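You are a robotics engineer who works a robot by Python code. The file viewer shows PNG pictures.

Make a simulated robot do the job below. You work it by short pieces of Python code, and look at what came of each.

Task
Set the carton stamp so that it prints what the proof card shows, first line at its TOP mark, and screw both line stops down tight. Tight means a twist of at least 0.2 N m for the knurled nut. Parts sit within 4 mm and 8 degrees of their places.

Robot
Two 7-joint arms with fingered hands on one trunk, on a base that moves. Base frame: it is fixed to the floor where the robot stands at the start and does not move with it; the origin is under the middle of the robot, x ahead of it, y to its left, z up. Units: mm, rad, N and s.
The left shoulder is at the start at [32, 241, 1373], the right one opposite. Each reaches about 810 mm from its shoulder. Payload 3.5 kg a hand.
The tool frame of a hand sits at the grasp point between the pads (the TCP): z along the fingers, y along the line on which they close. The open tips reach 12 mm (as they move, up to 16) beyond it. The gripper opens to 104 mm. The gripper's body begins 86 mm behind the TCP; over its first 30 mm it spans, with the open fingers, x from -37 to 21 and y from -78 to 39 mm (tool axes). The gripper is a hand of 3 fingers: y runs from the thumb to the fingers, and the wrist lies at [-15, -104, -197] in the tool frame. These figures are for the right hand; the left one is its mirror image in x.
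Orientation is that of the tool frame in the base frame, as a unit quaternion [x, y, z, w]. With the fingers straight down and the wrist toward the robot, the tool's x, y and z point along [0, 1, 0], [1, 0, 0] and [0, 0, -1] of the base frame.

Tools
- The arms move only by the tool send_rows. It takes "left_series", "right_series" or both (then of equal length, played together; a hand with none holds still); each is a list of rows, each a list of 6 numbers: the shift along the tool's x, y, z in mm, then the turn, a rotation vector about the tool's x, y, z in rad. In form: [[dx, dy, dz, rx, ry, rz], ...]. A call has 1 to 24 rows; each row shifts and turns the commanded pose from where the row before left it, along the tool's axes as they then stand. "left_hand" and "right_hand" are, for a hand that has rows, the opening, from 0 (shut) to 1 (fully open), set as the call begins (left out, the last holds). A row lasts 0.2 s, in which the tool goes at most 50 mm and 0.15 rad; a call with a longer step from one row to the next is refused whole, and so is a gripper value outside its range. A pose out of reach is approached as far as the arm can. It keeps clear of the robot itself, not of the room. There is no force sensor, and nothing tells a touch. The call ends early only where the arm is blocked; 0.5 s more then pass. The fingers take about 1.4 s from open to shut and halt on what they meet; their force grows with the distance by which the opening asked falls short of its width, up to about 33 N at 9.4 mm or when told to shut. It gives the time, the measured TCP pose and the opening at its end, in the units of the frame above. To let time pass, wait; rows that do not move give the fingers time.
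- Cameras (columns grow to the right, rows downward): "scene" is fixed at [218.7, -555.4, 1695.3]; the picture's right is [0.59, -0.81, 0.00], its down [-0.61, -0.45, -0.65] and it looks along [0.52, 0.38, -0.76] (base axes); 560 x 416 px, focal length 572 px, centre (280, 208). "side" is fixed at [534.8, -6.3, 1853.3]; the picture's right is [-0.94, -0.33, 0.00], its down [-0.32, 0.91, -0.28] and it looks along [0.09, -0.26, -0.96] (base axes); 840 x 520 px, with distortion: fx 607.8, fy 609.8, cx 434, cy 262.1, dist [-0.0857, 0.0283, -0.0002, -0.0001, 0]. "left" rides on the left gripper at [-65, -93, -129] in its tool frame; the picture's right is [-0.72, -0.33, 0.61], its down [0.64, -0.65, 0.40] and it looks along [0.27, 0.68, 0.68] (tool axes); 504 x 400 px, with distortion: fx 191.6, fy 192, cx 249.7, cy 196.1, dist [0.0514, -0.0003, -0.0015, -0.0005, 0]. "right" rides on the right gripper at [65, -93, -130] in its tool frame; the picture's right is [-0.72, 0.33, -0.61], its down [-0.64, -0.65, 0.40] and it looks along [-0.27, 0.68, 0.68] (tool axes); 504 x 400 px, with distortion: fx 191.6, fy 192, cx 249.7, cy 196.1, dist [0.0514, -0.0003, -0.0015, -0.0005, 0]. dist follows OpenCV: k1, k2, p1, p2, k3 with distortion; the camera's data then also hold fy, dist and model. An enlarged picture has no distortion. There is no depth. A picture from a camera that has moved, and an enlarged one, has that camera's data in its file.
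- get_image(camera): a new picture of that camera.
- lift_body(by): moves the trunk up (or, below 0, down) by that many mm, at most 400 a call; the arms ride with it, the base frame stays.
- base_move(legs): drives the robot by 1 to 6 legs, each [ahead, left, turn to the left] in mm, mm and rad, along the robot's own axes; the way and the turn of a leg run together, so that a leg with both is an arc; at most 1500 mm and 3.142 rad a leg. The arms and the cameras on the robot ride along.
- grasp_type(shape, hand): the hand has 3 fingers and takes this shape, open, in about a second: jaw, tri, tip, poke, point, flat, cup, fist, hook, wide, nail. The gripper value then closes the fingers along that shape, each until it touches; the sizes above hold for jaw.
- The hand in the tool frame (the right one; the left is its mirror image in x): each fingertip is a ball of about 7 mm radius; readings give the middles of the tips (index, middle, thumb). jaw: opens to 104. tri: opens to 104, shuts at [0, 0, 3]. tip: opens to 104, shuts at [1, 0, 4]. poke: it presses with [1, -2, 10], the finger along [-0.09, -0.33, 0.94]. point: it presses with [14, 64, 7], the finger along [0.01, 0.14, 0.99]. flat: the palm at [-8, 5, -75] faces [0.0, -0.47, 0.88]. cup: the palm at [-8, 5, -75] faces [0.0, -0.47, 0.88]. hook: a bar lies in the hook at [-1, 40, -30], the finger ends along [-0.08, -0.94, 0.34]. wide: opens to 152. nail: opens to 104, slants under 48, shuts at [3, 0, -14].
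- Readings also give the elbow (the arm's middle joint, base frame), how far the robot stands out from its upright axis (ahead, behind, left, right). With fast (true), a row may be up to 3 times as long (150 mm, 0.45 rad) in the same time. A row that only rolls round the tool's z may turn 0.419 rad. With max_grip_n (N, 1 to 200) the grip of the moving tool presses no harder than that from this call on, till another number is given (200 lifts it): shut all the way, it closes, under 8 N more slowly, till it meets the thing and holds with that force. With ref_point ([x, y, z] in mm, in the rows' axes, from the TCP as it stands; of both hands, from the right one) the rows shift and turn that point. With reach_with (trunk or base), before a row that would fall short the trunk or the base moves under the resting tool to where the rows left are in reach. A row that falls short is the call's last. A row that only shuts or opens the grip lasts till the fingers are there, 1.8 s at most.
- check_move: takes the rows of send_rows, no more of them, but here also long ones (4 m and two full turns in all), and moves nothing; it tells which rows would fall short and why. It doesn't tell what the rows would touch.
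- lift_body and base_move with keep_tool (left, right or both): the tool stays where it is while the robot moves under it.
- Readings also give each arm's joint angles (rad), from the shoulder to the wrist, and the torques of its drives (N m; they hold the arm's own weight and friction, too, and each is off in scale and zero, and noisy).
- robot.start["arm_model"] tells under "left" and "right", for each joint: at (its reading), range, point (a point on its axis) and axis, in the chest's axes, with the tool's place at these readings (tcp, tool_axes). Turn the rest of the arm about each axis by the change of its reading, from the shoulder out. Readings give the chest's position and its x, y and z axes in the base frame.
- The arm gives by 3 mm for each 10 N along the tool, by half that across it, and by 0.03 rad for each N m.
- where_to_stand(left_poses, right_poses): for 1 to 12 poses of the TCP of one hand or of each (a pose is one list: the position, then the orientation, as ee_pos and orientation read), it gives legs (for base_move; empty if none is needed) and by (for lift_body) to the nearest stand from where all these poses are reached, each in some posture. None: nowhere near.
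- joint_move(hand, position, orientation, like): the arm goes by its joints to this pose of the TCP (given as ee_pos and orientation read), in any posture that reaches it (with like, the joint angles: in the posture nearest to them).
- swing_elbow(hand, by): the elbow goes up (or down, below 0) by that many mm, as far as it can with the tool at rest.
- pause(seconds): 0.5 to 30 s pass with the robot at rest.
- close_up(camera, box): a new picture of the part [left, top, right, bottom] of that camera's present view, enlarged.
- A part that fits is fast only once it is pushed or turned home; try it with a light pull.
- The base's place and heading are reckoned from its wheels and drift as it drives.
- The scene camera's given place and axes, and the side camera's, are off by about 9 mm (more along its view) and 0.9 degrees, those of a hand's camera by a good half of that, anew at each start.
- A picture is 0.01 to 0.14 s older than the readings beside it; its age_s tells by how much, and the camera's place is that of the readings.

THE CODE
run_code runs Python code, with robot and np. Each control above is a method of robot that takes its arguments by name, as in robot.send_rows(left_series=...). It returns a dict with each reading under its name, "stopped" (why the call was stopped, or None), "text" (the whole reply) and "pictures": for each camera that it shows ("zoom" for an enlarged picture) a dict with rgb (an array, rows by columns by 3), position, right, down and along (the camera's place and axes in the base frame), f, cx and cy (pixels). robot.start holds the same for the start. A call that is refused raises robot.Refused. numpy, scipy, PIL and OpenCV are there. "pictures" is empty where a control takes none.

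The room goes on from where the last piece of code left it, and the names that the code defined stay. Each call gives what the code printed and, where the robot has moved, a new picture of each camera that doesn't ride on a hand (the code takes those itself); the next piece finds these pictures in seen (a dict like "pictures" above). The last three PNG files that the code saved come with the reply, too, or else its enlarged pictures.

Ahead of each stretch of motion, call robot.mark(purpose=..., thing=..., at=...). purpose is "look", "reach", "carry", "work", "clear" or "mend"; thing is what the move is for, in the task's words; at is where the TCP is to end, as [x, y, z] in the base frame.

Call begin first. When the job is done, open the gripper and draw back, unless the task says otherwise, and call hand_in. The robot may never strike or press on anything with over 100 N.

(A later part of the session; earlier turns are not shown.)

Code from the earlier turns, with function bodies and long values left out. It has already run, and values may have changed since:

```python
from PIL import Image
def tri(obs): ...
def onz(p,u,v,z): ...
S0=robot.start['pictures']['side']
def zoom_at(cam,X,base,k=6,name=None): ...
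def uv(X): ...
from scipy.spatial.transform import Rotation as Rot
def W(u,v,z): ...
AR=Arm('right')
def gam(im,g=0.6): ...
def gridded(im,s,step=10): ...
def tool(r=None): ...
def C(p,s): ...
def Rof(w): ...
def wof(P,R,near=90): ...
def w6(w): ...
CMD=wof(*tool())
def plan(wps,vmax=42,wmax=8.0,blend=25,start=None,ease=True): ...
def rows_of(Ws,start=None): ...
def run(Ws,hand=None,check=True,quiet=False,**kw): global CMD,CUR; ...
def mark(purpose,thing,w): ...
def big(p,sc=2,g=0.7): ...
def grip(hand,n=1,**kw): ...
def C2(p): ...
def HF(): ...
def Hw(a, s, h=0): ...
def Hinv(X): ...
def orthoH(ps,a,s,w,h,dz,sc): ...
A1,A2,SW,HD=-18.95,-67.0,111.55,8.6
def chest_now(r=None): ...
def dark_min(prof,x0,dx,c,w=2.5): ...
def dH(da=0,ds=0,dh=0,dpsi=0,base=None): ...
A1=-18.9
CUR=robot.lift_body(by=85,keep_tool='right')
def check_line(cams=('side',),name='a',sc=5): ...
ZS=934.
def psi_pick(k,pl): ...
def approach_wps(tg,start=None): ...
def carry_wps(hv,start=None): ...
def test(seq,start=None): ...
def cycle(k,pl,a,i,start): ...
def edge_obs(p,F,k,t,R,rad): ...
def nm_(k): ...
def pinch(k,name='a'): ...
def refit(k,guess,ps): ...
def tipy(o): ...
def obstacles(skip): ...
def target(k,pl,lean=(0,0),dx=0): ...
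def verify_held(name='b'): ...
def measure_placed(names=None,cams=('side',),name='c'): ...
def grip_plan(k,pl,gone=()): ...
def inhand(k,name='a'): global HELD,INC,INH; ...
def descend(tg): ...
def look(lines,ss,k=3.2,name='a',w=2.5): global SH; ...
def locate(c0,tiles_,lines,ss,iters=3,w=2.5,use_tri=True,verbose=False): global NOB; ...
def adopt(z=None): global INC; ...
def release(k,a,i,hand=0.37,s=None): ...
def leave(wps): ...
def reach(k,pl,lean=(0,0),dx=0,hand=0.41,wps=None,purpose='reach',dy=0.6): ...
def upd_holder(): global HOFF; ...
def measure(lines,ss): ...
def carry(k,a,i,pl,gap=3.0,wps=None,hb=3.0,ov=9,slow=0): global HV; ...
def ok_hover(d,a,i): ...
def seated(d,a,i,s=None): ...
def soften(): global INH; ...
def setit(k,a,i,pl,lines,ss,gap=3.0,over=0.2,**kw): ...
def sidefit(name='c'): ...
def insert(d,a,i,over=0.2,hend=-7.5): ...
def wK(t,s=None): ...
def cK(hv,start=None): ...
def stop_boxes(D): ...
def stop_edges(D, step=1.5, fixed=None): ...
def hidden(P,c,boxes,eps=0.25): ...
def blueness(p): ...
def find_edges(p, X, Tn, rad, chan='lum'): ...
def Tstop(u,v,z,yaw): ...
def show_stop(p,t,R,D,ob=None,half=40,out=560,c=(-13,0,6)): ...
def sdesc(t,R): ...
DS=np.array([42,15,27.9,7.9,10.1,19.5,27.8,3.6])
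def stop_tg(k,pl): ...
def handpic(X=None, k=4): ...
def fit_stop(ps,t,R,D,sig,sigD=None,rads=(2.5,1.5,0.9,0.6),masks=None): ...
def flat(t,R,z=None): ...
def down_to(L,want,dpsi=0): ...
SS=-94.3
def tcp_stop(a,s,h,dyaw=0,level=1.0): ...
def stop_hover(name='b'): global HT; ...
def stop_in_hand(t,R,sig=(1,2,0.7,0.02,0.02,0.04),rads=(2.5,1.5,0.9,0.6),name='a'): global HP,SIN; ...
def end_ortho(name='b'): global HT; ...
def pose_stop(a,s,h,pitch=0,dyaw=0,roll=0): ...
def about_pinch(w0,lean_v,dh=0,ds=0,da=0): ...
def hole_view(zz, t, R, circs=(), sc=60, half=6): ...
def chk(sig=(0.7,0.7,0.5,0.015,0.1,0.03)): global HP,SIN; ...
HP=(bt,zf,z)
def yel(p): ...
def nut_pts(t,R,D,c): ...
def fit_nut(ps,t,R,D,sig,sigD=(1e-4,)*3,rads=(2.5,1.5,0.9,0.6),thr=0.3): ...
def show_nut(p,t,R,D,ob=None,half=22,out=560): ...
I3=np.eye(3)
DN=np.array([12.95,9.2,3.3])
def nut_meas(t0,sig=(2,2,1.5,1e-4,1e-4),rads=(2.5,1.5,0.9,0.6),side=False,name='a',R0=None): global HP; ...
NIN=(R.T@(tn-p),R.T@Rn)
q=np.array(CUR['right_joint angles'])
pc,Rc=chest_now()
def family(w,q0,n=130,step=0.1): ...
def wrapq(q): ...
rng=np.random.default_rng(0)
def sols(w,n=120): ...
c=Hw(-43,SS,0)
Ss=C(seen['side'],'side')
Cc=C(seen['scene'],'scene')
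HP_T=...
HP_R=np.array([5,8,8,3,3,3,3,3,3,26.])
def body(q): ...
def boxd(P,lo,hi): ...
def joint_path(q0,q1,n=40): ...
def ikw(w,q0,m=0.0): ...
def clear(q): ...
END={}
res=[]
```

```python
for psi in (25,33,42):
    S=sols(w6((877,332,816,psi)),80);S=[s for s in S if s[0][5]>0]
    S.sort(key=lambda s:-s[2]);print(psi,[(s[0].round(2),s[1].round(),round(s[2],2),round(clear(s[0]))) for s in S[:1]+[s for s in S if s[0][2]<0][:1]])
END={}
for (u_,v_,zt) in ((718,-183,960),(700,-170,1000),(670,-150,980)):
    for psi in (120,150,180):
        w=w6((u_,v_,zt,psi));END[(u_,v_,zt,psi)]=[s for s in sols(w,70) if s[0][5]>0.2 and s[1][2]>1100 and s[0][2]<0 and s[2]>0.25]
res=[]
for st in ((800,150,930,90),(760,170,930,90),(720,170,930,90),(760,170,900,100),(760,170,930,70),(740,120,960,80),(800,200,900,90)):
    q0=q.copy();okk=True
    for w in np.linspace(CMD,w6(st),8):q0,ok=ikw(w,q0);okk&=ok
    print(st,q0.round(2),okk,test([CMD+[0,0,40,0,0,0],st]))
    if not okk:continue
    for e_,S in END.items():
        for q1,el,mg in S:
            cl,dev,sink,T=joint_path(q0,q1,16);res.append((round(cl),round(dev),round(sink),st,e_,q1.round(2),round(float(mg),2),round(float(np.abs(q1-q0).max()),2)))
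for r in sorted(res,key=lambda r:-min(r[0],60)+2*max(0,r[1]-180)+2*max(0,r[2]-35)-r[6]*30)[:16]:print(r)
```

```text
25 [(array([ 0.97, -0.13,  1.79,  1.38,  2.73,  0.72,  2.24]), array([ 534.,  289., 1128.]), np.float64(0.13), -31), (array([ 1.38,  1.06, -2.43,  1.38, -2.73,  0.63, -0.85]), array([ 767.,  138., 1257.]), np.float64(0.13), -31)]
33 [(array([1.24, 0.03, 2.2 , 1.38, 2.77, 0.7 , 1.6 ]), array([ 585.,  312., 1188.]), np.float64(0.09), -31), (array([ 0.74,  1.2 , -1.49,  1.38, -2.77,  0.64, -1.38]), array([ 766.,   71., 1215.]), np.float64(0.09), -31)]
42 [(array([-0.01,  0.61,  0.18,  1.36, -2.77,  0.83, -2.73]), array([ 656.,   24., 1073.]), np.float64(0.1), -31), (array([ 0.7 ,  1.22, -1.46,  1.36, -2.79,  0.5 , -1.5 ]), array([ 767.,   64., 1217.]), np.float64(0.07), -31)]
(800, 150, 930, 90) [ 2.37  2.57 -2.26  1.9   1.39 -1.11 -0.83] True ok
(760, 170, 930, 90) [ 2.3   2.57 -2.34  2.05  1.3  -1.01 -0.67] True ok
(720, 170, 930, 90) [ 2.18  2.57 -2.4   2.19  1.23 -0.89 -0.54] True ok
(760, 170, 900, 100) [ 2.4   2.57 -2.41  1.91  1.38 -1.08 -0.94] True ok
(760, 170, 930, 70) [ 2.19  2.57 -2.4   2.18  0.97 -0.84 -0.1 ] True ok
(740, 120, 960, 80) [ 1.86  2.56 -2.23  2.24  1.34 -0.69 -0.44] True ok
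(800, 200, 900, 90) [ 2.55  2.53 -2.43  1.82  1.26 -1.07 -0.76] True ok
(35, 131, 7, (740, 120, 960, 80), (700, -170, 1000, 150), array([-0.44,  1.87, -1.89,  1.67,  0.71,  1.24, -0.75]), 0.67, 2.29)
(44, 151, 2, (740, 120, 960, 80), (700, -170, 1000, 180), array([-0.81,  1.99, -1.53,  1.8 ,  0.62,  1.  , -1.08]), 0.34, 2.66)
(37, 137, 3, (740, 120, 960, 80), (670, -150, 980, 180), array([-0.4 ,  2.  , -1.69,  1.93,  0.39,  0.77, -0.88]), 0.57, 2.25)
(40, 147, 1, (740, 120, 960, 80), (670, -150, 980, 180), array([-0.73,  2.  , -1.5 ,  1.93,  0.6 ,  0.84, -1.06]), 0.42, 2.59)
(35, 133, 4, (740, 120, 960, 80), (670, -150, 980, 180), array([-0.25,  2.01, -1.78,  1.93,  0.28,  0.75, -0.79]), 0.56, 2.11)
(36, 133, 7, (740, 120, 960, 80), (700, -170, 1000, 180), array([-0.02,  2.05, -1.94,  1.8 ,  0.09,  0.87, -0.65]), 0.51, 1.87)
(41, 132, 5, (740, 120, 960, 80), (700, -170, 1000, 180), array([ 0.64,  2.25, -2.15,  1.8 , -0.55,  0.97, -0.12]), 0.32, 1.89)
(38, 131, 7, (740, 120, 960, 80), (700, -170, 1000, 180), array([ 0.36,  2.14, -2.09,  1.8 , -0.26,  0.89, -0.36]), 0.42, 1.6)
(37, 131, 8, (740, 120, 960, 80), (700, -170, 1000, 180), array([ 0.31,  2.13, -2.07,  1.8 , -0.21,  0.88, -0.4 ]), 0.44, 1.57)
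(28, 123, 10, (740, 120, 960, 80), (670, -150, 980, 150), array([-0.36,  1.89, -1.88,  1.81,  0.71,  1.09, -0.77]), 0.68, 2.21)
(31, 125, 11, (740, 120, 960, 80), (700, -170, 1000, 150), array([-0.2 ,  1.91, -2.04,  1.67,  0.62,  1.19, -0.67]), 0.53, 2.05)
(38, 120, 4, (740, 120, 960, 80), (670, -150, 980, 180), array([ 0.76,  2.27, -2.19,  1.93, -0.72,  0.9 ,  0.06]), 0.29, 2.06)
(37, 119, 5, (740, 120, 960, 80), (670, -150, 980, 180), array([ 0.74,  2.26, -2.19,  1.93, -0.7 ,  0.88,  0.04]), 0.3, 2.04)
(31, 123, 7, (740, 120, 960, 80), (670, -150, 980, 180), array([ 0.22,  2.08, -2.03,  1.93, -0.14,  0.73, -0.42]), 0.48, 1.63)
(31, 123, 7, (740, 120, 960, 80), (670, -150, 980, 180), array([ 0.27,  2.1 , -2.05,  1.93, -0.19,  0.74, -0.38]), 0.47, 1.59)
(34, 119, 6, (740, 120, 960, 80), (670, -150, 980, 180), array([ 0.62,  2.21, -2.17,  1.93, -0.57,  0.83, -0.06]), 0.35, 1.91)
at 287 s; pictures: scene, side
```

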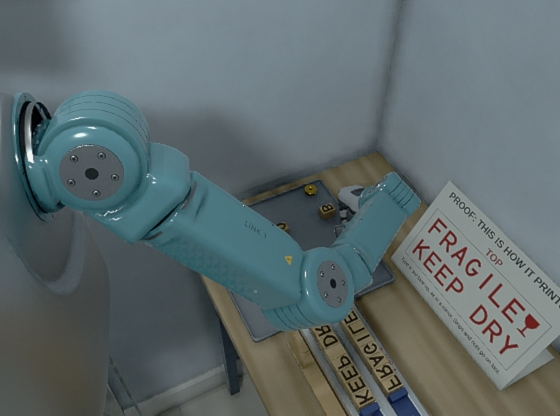

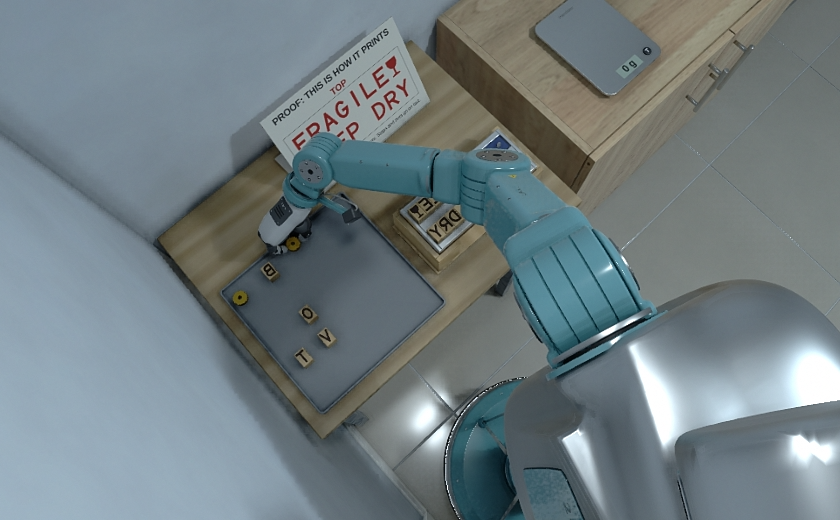

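```python
def tcp_nut(a,s,htop,psi):
    X=Hw(a,s,htop);w=w6((0,0,0,psi));w[:3]=X-uv(Rof(w)@NIN[0]);return w
NIN=(np.array([0.7,0.4,4.2]),NIN[1])
HV=tcp_nut(A2-0.8,SS,29,178)-np.array([2.0,-0.6,-0.5,0.2,-0.15,0.15]);up=CMD+[0,0,45,0,0,0];top=HV.copy();top[2]=ZS+2;top[3]-=4
m=up+(top-up)*0.3;m[2]=ZS
P=plan([CMD+[0,0,10,0,0,0],up,m,top,HV+[0,0,8,0,0,0]],blend=14);P=np.vstack([P,HV+[0,0,2.5,0,0,0],HV]);print(P.round())
mark('carry','knurled nut',tcp_nut(A2,SS,23,178));run(P);print(CUR['right_joint angles'],uv(CUR['right_elbow']).round())
p,R=tool();tn,Rn=nut_meas(p+R@NIN[0],sig=(1,1,0.5,0.03,0.03),R0=R@NIN[1]);print(Hinv(uv(tn)));end_ortho('b')
zs=C(zoom_at('side',tn,C(S0,'side'),6),'side');Image.fromarray(big(zs,1.2)).save('c.png')
```

```text
[[ 892.  201.  838.   80.   -0.   -0.]
 [ 884.  185.  871.   84.   -0.   -0.]
 [ 870.  153.  891.   92.   -0.   -0.]
 [ 855.  122.  912.   99.   -0.   -0.]
 [ 841.   90.  931.  107.   -0.   -0.]
 [ 826.   58.  934.  115.   -0.   -0.]
 [ 811.   27.  934.  123.    0.   -0.]
 [ 797.   -5.  935.  130.    0.   -0.]
 [ 782.  -37.  935.  138.    0.   -0.]
 [ 768.  -68.  935.  146.    0.   -0.]
 [ 753. -100.  935.  154.    0.   -0.]
 [ 739. -132.  936.  161.    0.   -0.]
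 [ 724. -164.  936.  169.    0.   -0.]
 [ 716. -182.  931.  175.    0.   -0.]
 [ 716. -182.  921.  178.    0.   -0.]
 [ 716. -182.  916.  178.    0.   -0.]
 [ 716. -182.  913.  178.    0.   -0.]]
t290.4 n 17 at [ 716.91 -183.82  911.4   177.96    0.23   -0.28] err [ 1.07 -1.69 -2.03  0.16  0.08 -0.13] w 19.8 [0.3, 17.2, 4.3] [0.2, -16.2, 2.5]
[1.658, 2.491, -2.306, 1.506, 1.81, -1.477, -2.88] [ 614. -213. 1292.]
nut [ 715.23 -184.25  906.85] in tool [0.51 1.64 4.56] tilt [-3.32  0.63] [[41, 32, 30]]
[-70.   -95.1   27.12]
at 290 s; pictures: scene, side, a.png, b.png, c.png
```

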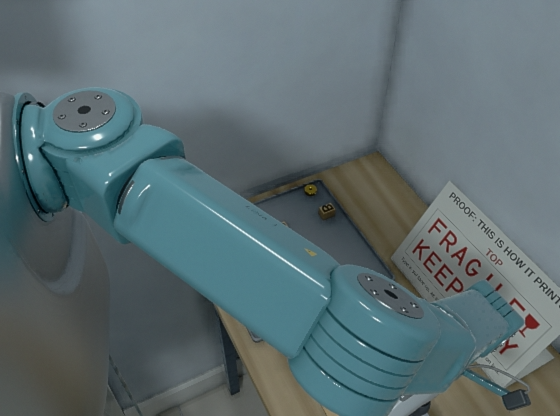

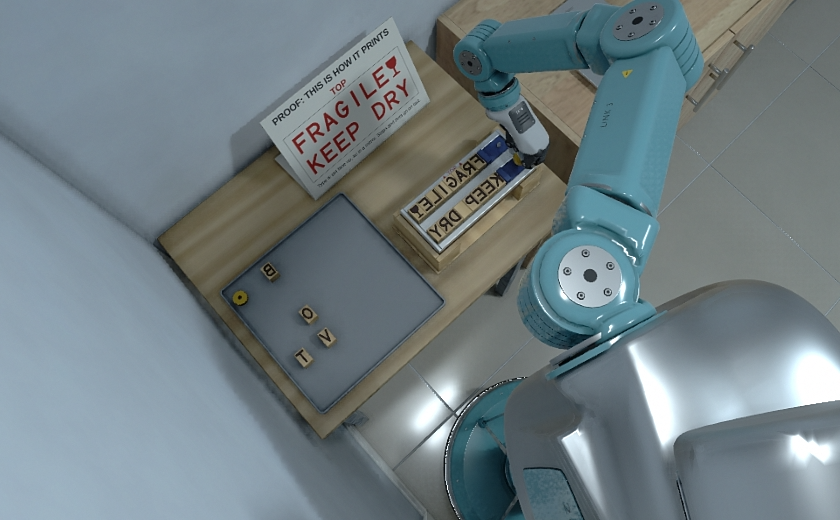

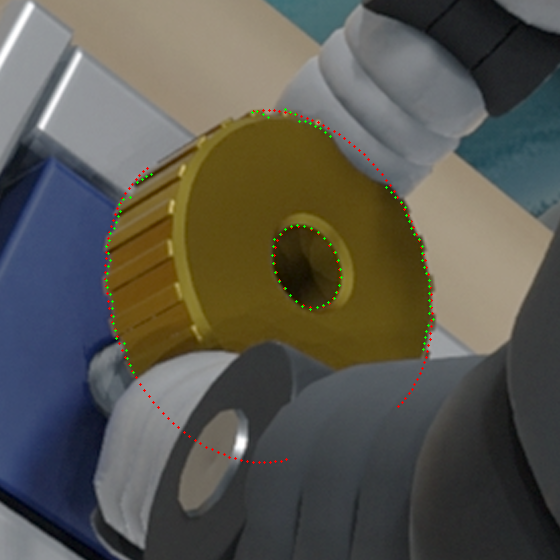

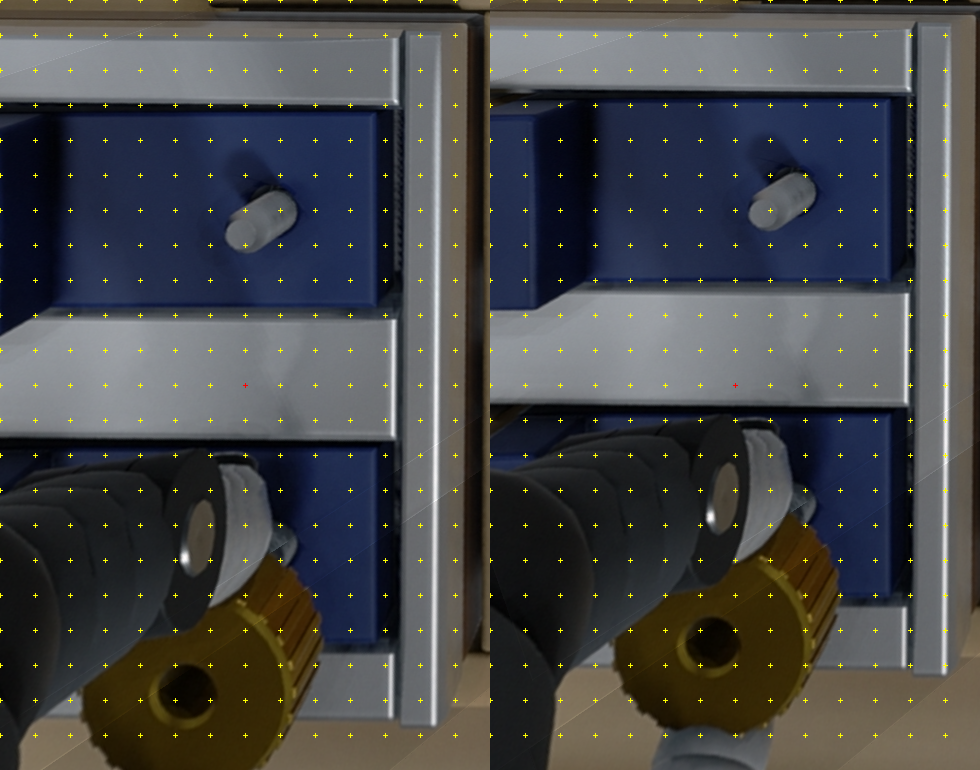

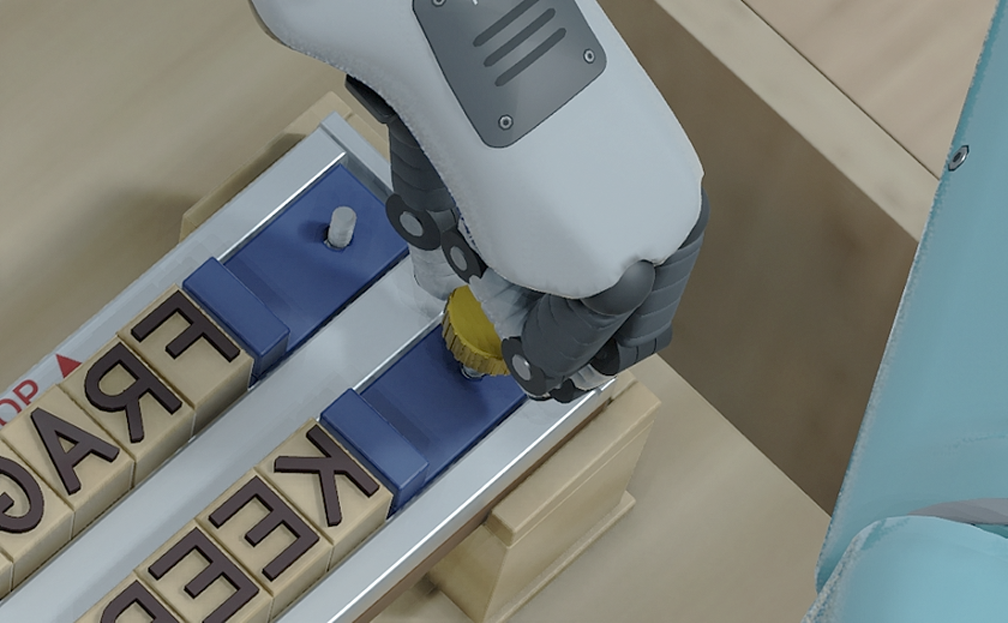

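```python
ts,Rs_,_,obs,inf=fit_nut([zs],tn+W(1,0.5,0),Rn,DN+[0.1,-0.3,0],(2,2,0.01,1e-4,1e-4));print('side',Hinv(uv(ts)),inf)
im1=show_nut(zs,ts,Rs_,DN,obs[0],half=20,out=490)
ims=[gridded(orthoH([zs],-45,-90,70,110,h,7),7,5) for h in (-0.7,9.9)]
Image.fromarray(np.concatenate(ims,1)).save('b.png')
zn=HP[2];out=[im1]
for sig in ((1,1,0.3,1e-4,1e-4),(1,1,2,0.1,0.1)):
    t_,R_,_,obs,inf=fit_nut([zn],p+R@NIN[0],I3,DN,sig,rads=(1.5,0.9,0.6));print(Hinv(uv(t_)),np.degrees(uv(R_[:,2])[:2]),R.T@(t_-p),inf);out.append(show_nut(zn,t_,R_,DN,obs[0],half=20,out=490))
Image.fromarray(np.concatenate(out,1)).save('a.png')
```

```text
side [-68.06 -96.19  27.12] [[0, 28, 0]]
[-69.86 -95.18  27.28] [-0.  0.] [0.58 1.5  4.39] [[22, 29, 30]]
[-70.3  -94.91  26.69] [-4.68 -0.28] [0.34 1.95 4.99] [[45, 30, 30]]
at 290 s; pictures: b.png, a.png
```

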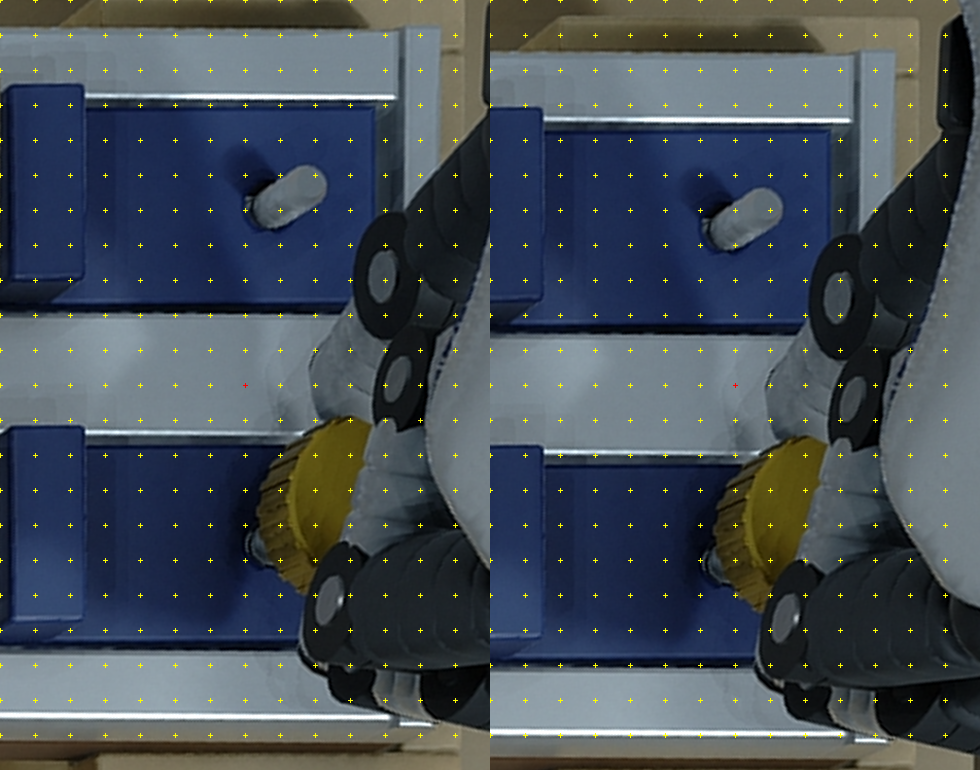

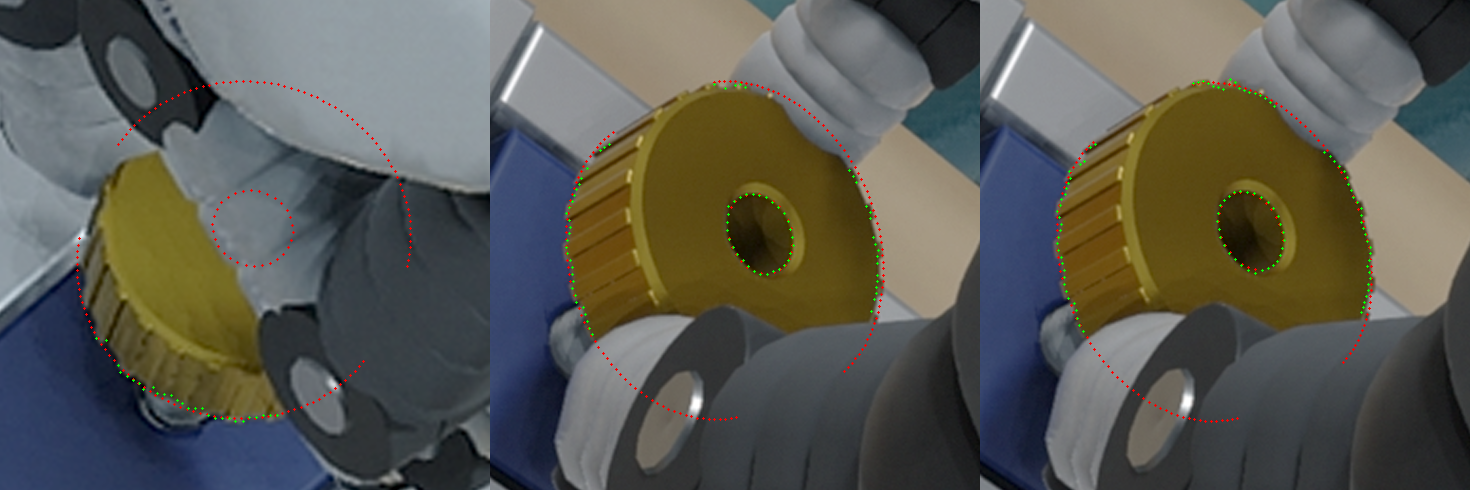

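```python
t=dH(0.3+0.8,1.1,-4.6)+[0,0,0,0,3.8,0]
run([CMD+(t-CMD)*np.array([.7,.7,.4,.7,.7,.7]),t])
NIN=(np.array([0.4,1.5,4.5]),Rot.from_rotvec([np.radians(4),0,0]).as_matrix())
def nut_hover(name='a',tilt=0.06):
    p,R=tool();tn,Rn=nut_meas(p+R@NIN[0],sig=(1,1,0.7,tilt,tilt),rads=(1.8,1.2,0.8,0.6),name=None);zn=HP[2];print('a,s,h',Hinv(uv(tn)))
    zs=C(zoom_at('side',tn,C(S0,'side'),6),'side')
    Image.fromarray(np.concatenate([show_nut(zn,tn,Rn,DN,None,half=24,out=600),show_nut(zs,tn,Rn,DN,None,half=24,out=600)],1)).save(name+'.png');return tn,Rn
tn,Rn=nut_hover();end_ortho('b');print(CUR['right_joint torques'],CUR['right_joint angles'])
```

```text
t291.3 n 2 at [ 719.2  -181.94  909.4   178.11    3.69   -0.15] err [ 2.28 -0.93  0.57  0.31 -0.26 -0.  ] w 18.8 [0.2, 15.6, 3.3] [-1.9, -16.7, 2.9]
nut [ 717.83 -181.55  904.37] in tool [-0.34  1.05  5.11] tilt [-0.68 -1.19] [[43, 33, 30]]
a,s,h [-67.35 -92.44  24.63]
[-7.1, -1.38, 4.23, -0.13, 0.11, -0.59, 0.13] [1.698, 2.44, -2.346, 1.428, 1.836, -1.529, -2.899]
at 291 s; pictures: scene, side, a.png, b.png
```

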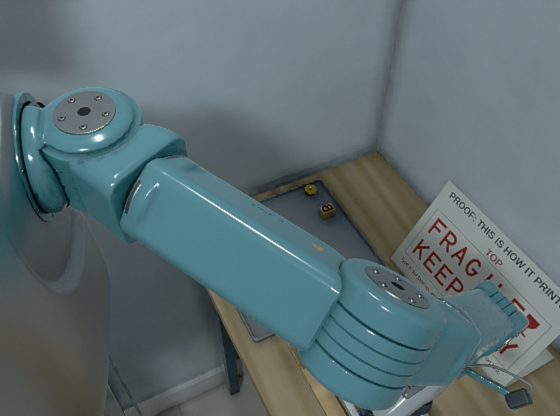

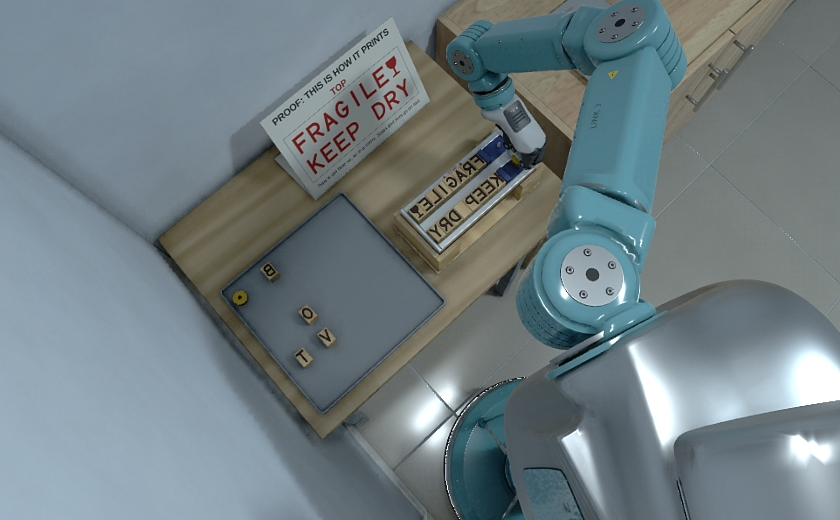

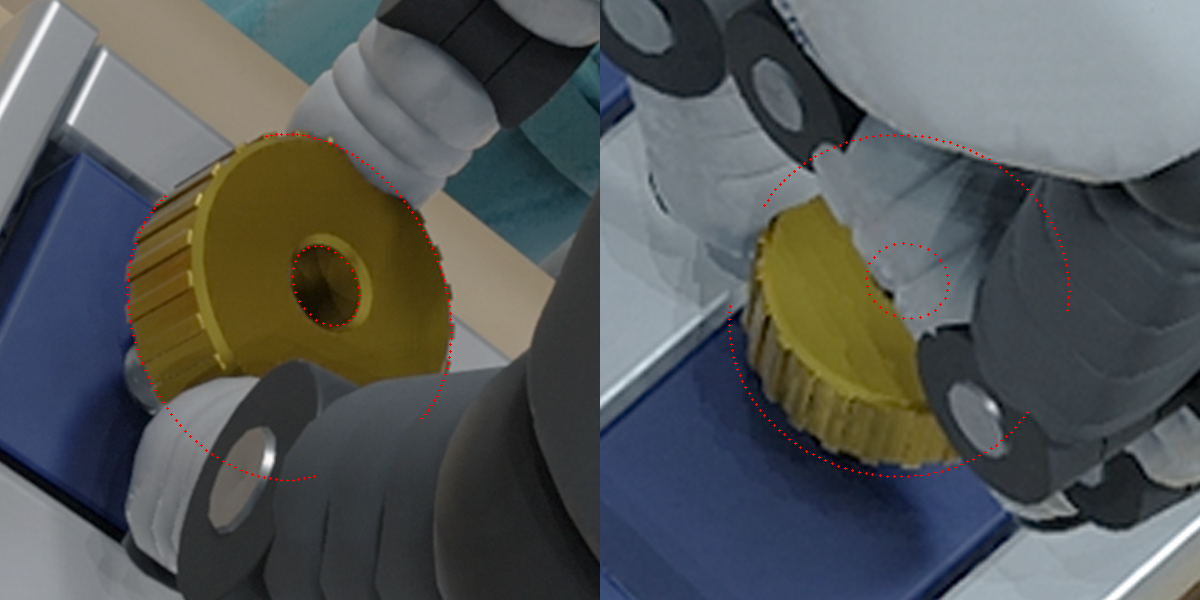

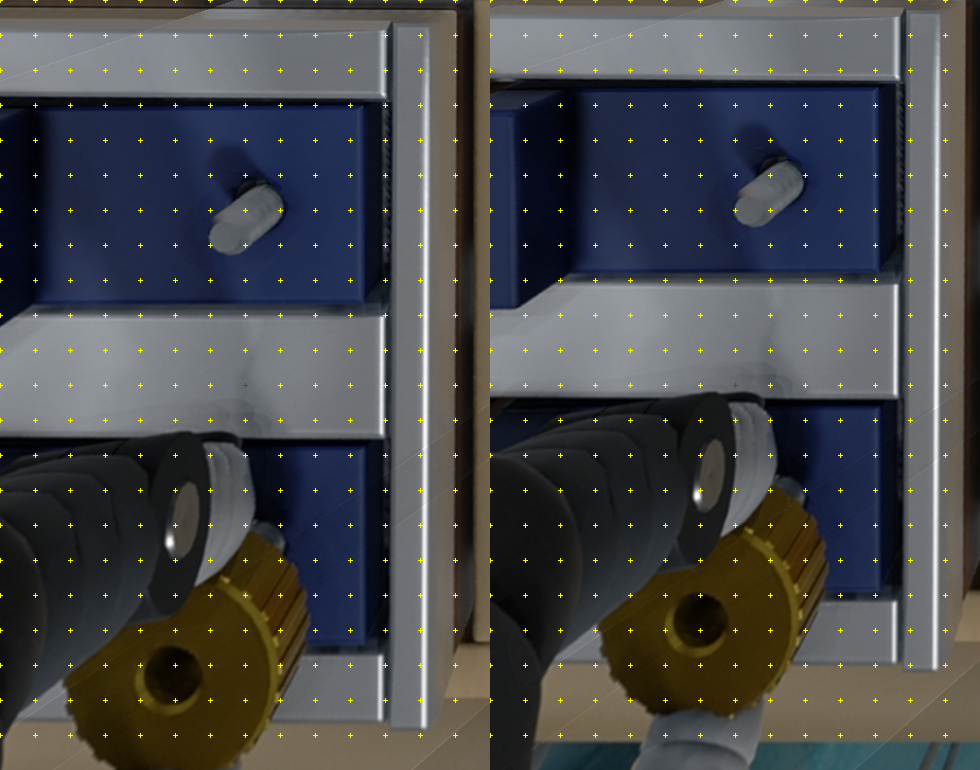

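```python
def stopA_ref():
    # line 1's stop as the side camera sees it: the reference for the hand camera
    zs=C(zoom_at('side',W(*Hw(A1,-80,0)),C(S0,'side'),6),'side');X=Hw(A1-0.5,SS,-HD);t,R=Tstop(*X,HF()[1]-90)
    t,R,_,obs,inf=fit_stop([zs],t,R,DS,(1.5,1.5,0.01,1e-4,1e-4,0.02),rads=(1.5,1,0.6),masks=[lambda P,I:(P[:,2]>7.8)&(I!=99)]);return t,R,inf
tA,RA,inf=stopA_ref();print(Hinv(uv(tA)),sdesc(tA,RA)[3],inf)
def cam_off(tA=tA,RA=RA):
    bt,zf,_=HP;z=zf(tA+RA@[-13,0,8],3.2)
    t,R,_,obs,inf=fit_stop([z],tA,RA,DS,(2,2,2,0.003,0.003,0.006),rads=(3,2,1.2,0.8,0.5),masks=[lambda P,I:(P[:,2]>7.8)&(I!=99)])
    Image.fromarray(show_stop(z,t,R,DS,obs[0],out=700,half=45)).save('c.png');return uv(t-tA),inf
off,inf=cam_off();print('tied-true',off,inf,'nut',Hinv(uv(tn)-off))
run([dH(-0.3,-0.2,-1.2),dH(-0.3,-0.2,-2.7),dH(-0.3,-0.2,-4)])
tn,Rn=nut_hover();off,inf=cam_off();print('tied-true',off,inf,'nut',Hinv(uv(tn)-off));print(CUR['right_joint torques'],CUR['right_joint angles'])
```

```text
[-19.06 -94.17  -8.6 ] -88.7729514379326 ([129], 0.066)
tied-true [ 2.77 -2.5   7.32] ([135], 0.044) nut [-70.08 -89.9   17.31]
t292.3 n 3 at [ 719.68 -181.57  904.3   178.11    3.66    0.01] err [ 3.06 -0.35 -0.53  0.31 -0.29  0.16] w 18.8 [0.2, 15.6, 3.3] [-1.9, -16.7, 2.9]
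nut [ 718.44 -181.25  899.36] in tool [-0.29  0.93  5.01] tilt [-0.47 -0.88] [[44, 32, 30]]
a,s,h [-66.74 -92.15  19.62]
tied-true [ 3.18 -2.51  6.17] ([136], 0.052) nut [-69.88 -89.59  13.46]
[-7.16, -1.77, 4.16, -0.41, 0.19, -0.66, 0.09] [1.71, 2.436, -2.358, 1.419, 1.833, -1.524, -2.899]
at 292 s; pictures: scene, side, a.png, c.png
```

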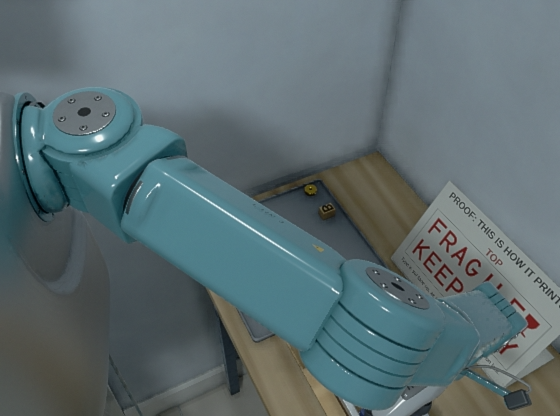

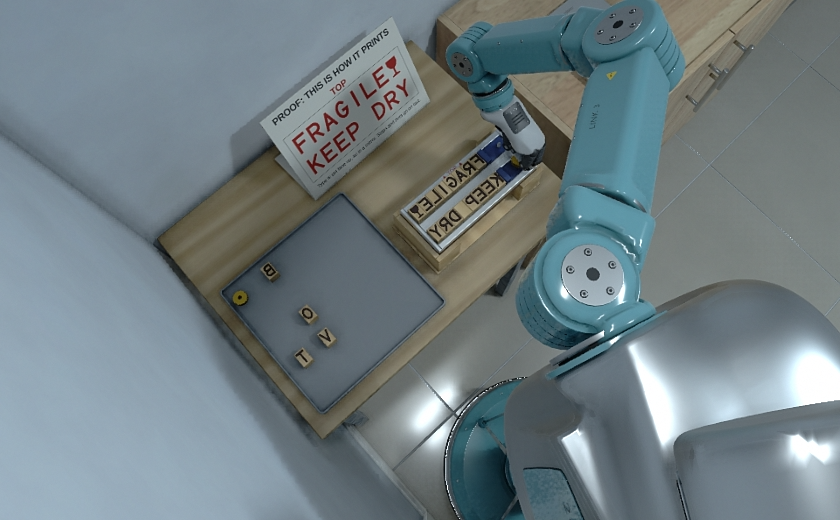

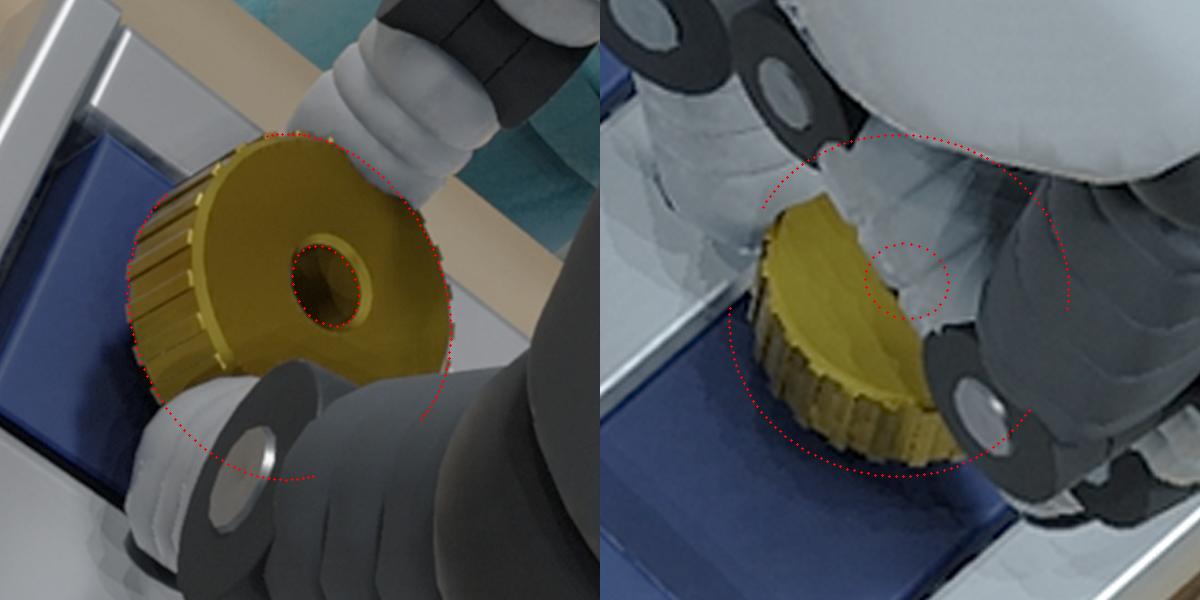

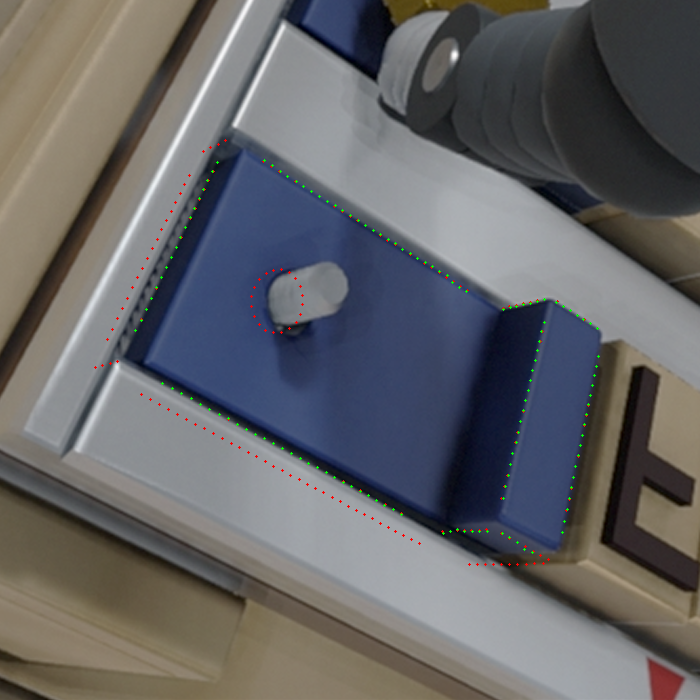

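```python
def wrench(r1,r0):
    # change of the force and twist that the hand puts on things, from the drive torques
    pc_,Rc_=chest_now(r1);p_,R_,ps,ax=AR.fk(np.array(r1['right_joint angles']));J=np.r_[np.cross(ax,(p_-ps)/1000).T,ax.T]
    dt=np.array(r1['right_joint torques'])-np.array(r0['right_joint torques']);w=1/np.array([.5,.5,.3,.3,.08,.08,.06])
    f=np.linalg.lstsq(np.r_[J.T*w[:,None],np.diag([.02,.02,.02,3,3,.5])],np.r_[dt*w,np.zeros(6)],rcond=None)[0]
    return np.r_[uv(Rc_@f[:3]),uv(Rc_@f[3:])]
REF=CUR
def side_nut(h0,name='c'):
    # height of the nut's top, taking it to sit on the stud's axis
    zs=C(zoom_at('side',W(*Hw(A2,SS,h0)),C(S0,'side'),6),'side');return zs
z0=side_nut(19)
run([dH(0,0,-1.5),dH(0,0,-3)])
print('wrench',wrench(CUR,REF),CUR['right_joint torques'])
tn,Rn=nut_hover();z1=side_nut(19)
Image.fromarray(np.concatenate([gridded(orthoH([z_],-67,-94,50,50,17,10),10,5) for z_ in (z0,z1)],1)).save('c.png');end_ortho('b')
```

```text
t293.0 n 2 at [ 717.53 -181.57  900.1   178.11    3.66    0.01] err [ 0.91 -0.35 -1.73  0.31 -0.29  0.16] w 18.8 [0.2, 15.6, 3.3] [-0.6, -17.0, 3.4]
wrench [-0.05  0.2  -1.39 -0.04 -0.05  0.05] [-7.18, -1.93, 4.01, -0.26, 0.14, -0.45, 0.06]
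nut [ 716.05 -181.47  895.4 ] in tool [-0.06  1.19  4.78] tilt [-2.2   0.29] [[43, 32, 30]]
a,s,h [-69.13 -92.33  15.67]
at 293 s; pictures: scene, side, a.png, c.png, b.png
```

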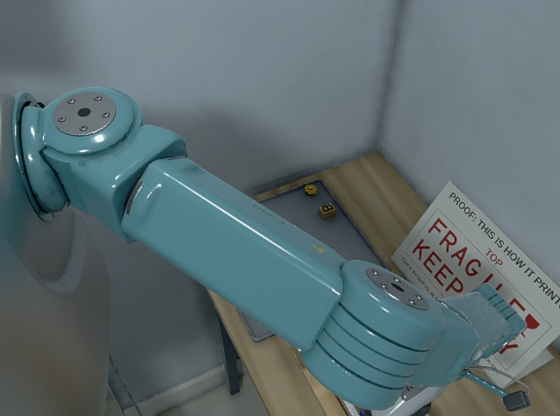

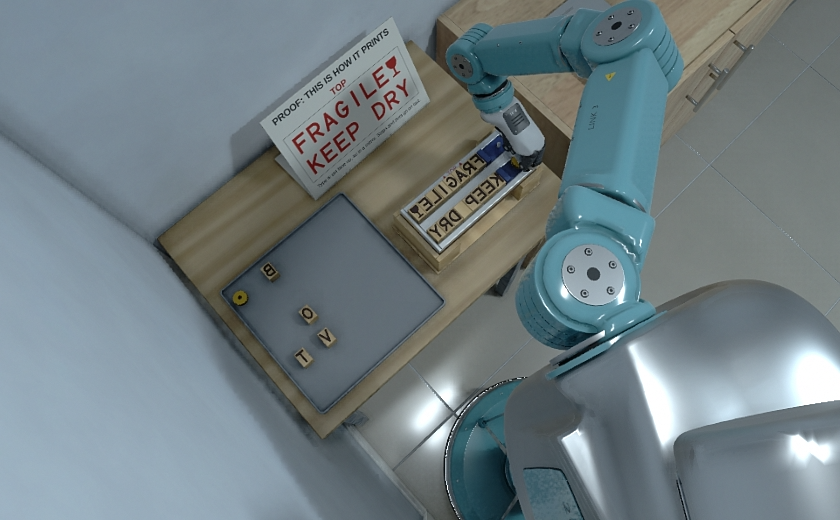

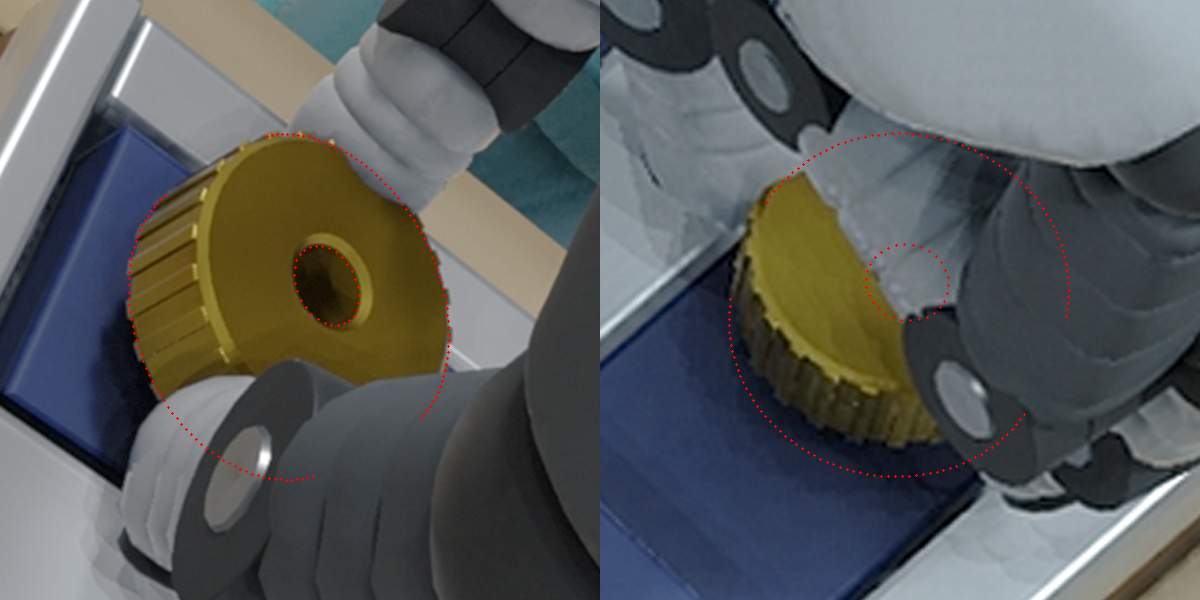

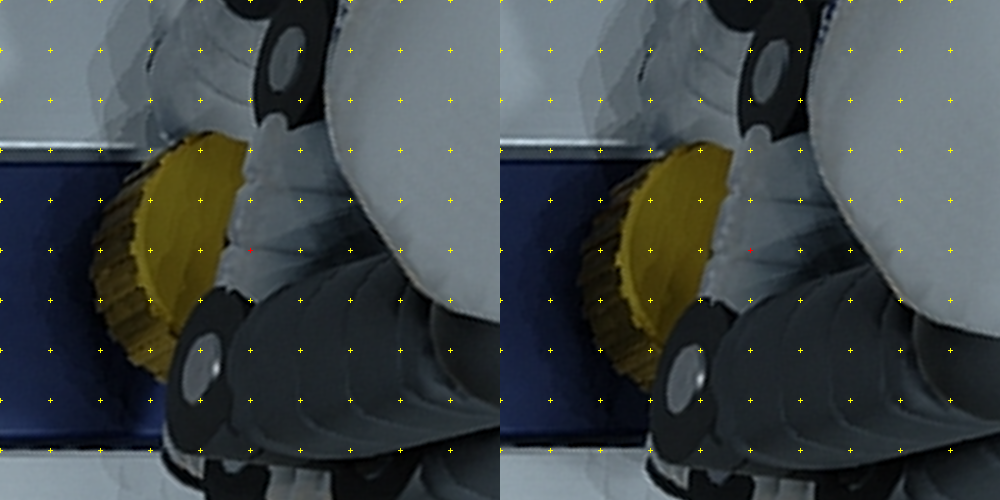

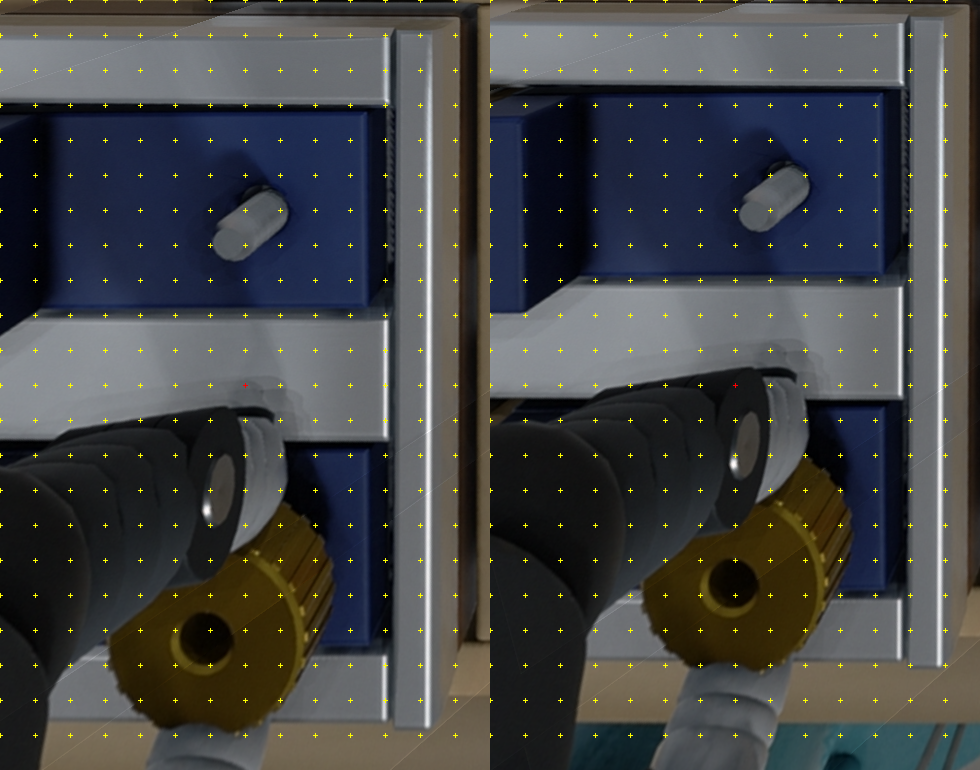

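```python
def spin(w0,dpsi,dz=0,c=(0,0.2,3.5),step=8.3,ease=True):
    # rigid turn of the hand about the upright through the tool point c
    P0=W(*w0[:3]);R0=Rof(w0);cw=P0+R0@np.array(c,float);n=1
    while True:
        wv=np.ones(n)
        if ease and n>=4:wv[0]=0.55;wv[-1]=0.45
        if wv.sum()*step>=abs(dpsi):break
        n+=1
    out=[];near=w0[3]
    for f in np.cumsum(wv)/wv.sum():
        Rz=Rot.from_rotvec([0,0,np.radians(dpsi*f)]).as_matrix();w=wof(cw+Rz@(P0-cw)+[0,0,dz*f],Rz@R0,near);near=w[3];out.append(w)
    return np.array(out)
for d_ in (-110,-100,-90,-80,-70):
    P=spin(CMD,d_,-0.6);t_=robot.check_move(right_series=rows_of(P))['text'];print(d_,t_[:150])
    if 'every row' in t_:break
P=spin(CMD,d_+6,-0.6)
mark('work','knurled nut',P[-1]);REF=CUR;run(P);print(CUR['right_joint angles'],CUR['right_joint torques'])
tn,Rn=nut_hover();z1=side_nut(16);Image.fromarray(gridded(orthoH([z1],-55,-94,70,70,15,10),10,5)).save('c.png')
```

```text
-110 right hand would fall short: row 11, 12, 13, 14 (row 11: joint 2, 3 at its end (1 is at the shoulder); short by 1.0 mm and 0.087 rad; another posture 
-100 right hand would fall short: row 11, 12, 13 (row 11: joint 2, 3 at its end (1 is at the shoulder); short by 1.0 mm and 0.052 rad; another posture of t
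-90 right hand would fall short: row 11 (row 11: joint 2, 3 at its end (1 is at the shoulder); short by 2.0 mm and 0.14 rad; another posture of the arm re
-80 every row is in reach
right fingertips at the last pose, as now bent (base frame): [[556.0, -480.0, 898.0], [557.0, -504.0, 959.0], [546.0, -511.0, 89
t295.3 n 10 at [ 717.72 -181.92  900.2   103.68    1.2    -3.83] err [ 1.43 -0.29 -1.03 -0.12  0.26  0.  ] w 19.0 [0.2, 15.6, 3.3] [0.6, -17.1, 3.8]
[1.614, 2.571, -2.527, 1.246, 2.697, -1.166, -2.482] [-11.05, 0.76, 3.15, -2.05, 0.09, -0.36, 0.14]
nut [ 717.12 -180.59  895.77] in tool [0.25 1.12 4.52] tilt [ 1.84 -0.2 ] [[34, 30, 28]]
a,s,h [-68.05 -91.47  16.04]
at 295 s; pictures: scene, side, a.png, c.png
```

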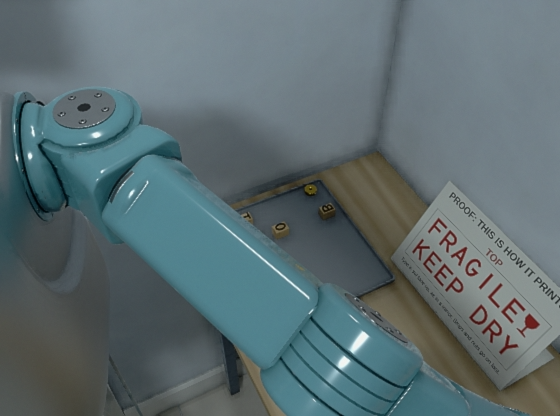

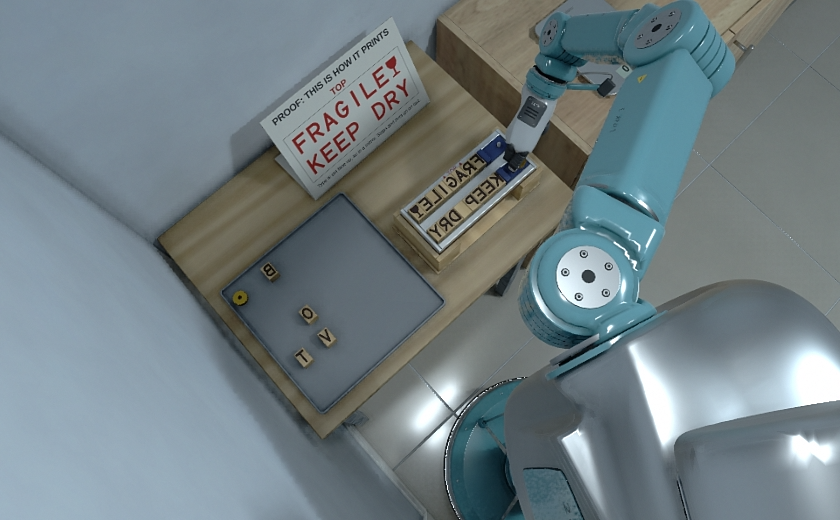

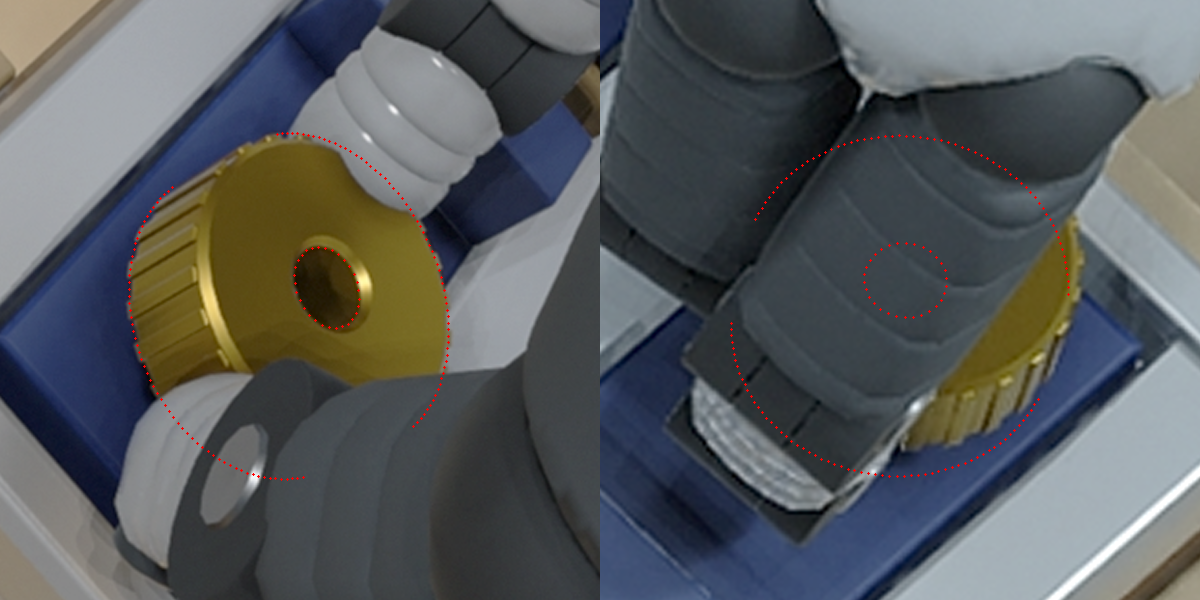

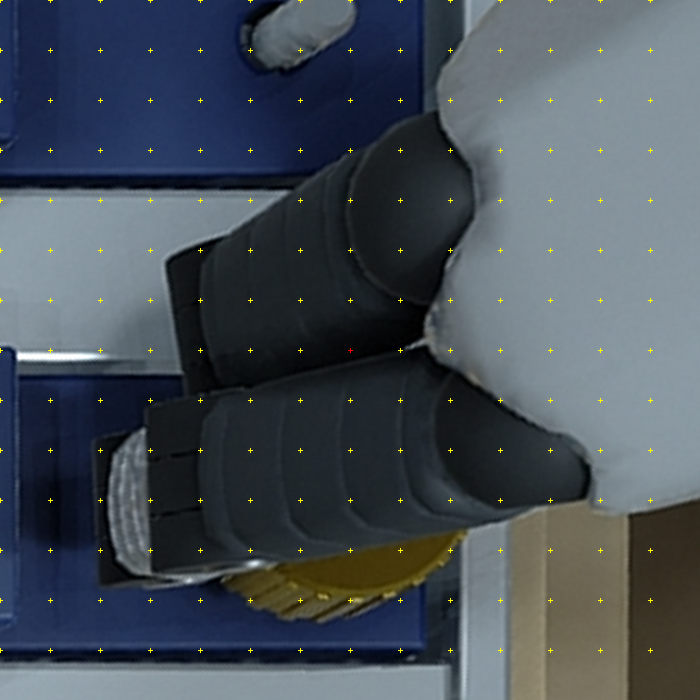

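```python
zb=side_nut(16);p,R=tool();nb=R.T@(tn-p)
grip(0.30);OPEN=0.30
tn,Rn=nut_hover();za=side_nut(16);end_ortho('b')
Image.fromarray(np.concatenate([gridded(gam(orthoH([z_],-67,-94,50,50,15,10),0.7),10,5) for z_ in (zb,za)],1)).save('c.png')
```

```text
t296.8 n 1 at [ 718.37 -183.16  900.2   103.91    1.06   -3.77] err [ 2.08 -1.53 -1.03  0.11  0.12  0.07] w 30.4 [-0.7, 23.6, 4.2] [-1.5, -23.1, 3.1]
nut [ 718.02 -181.09  895.91] in tool [-0.17  1.8   4.42] tilt [0.87 1.12] [[56, 40, 27]]
a,s,h [-67.15 -91.98  16.18]
at 297 s; pictures: scene, side, a.png, b.png, c.png
```

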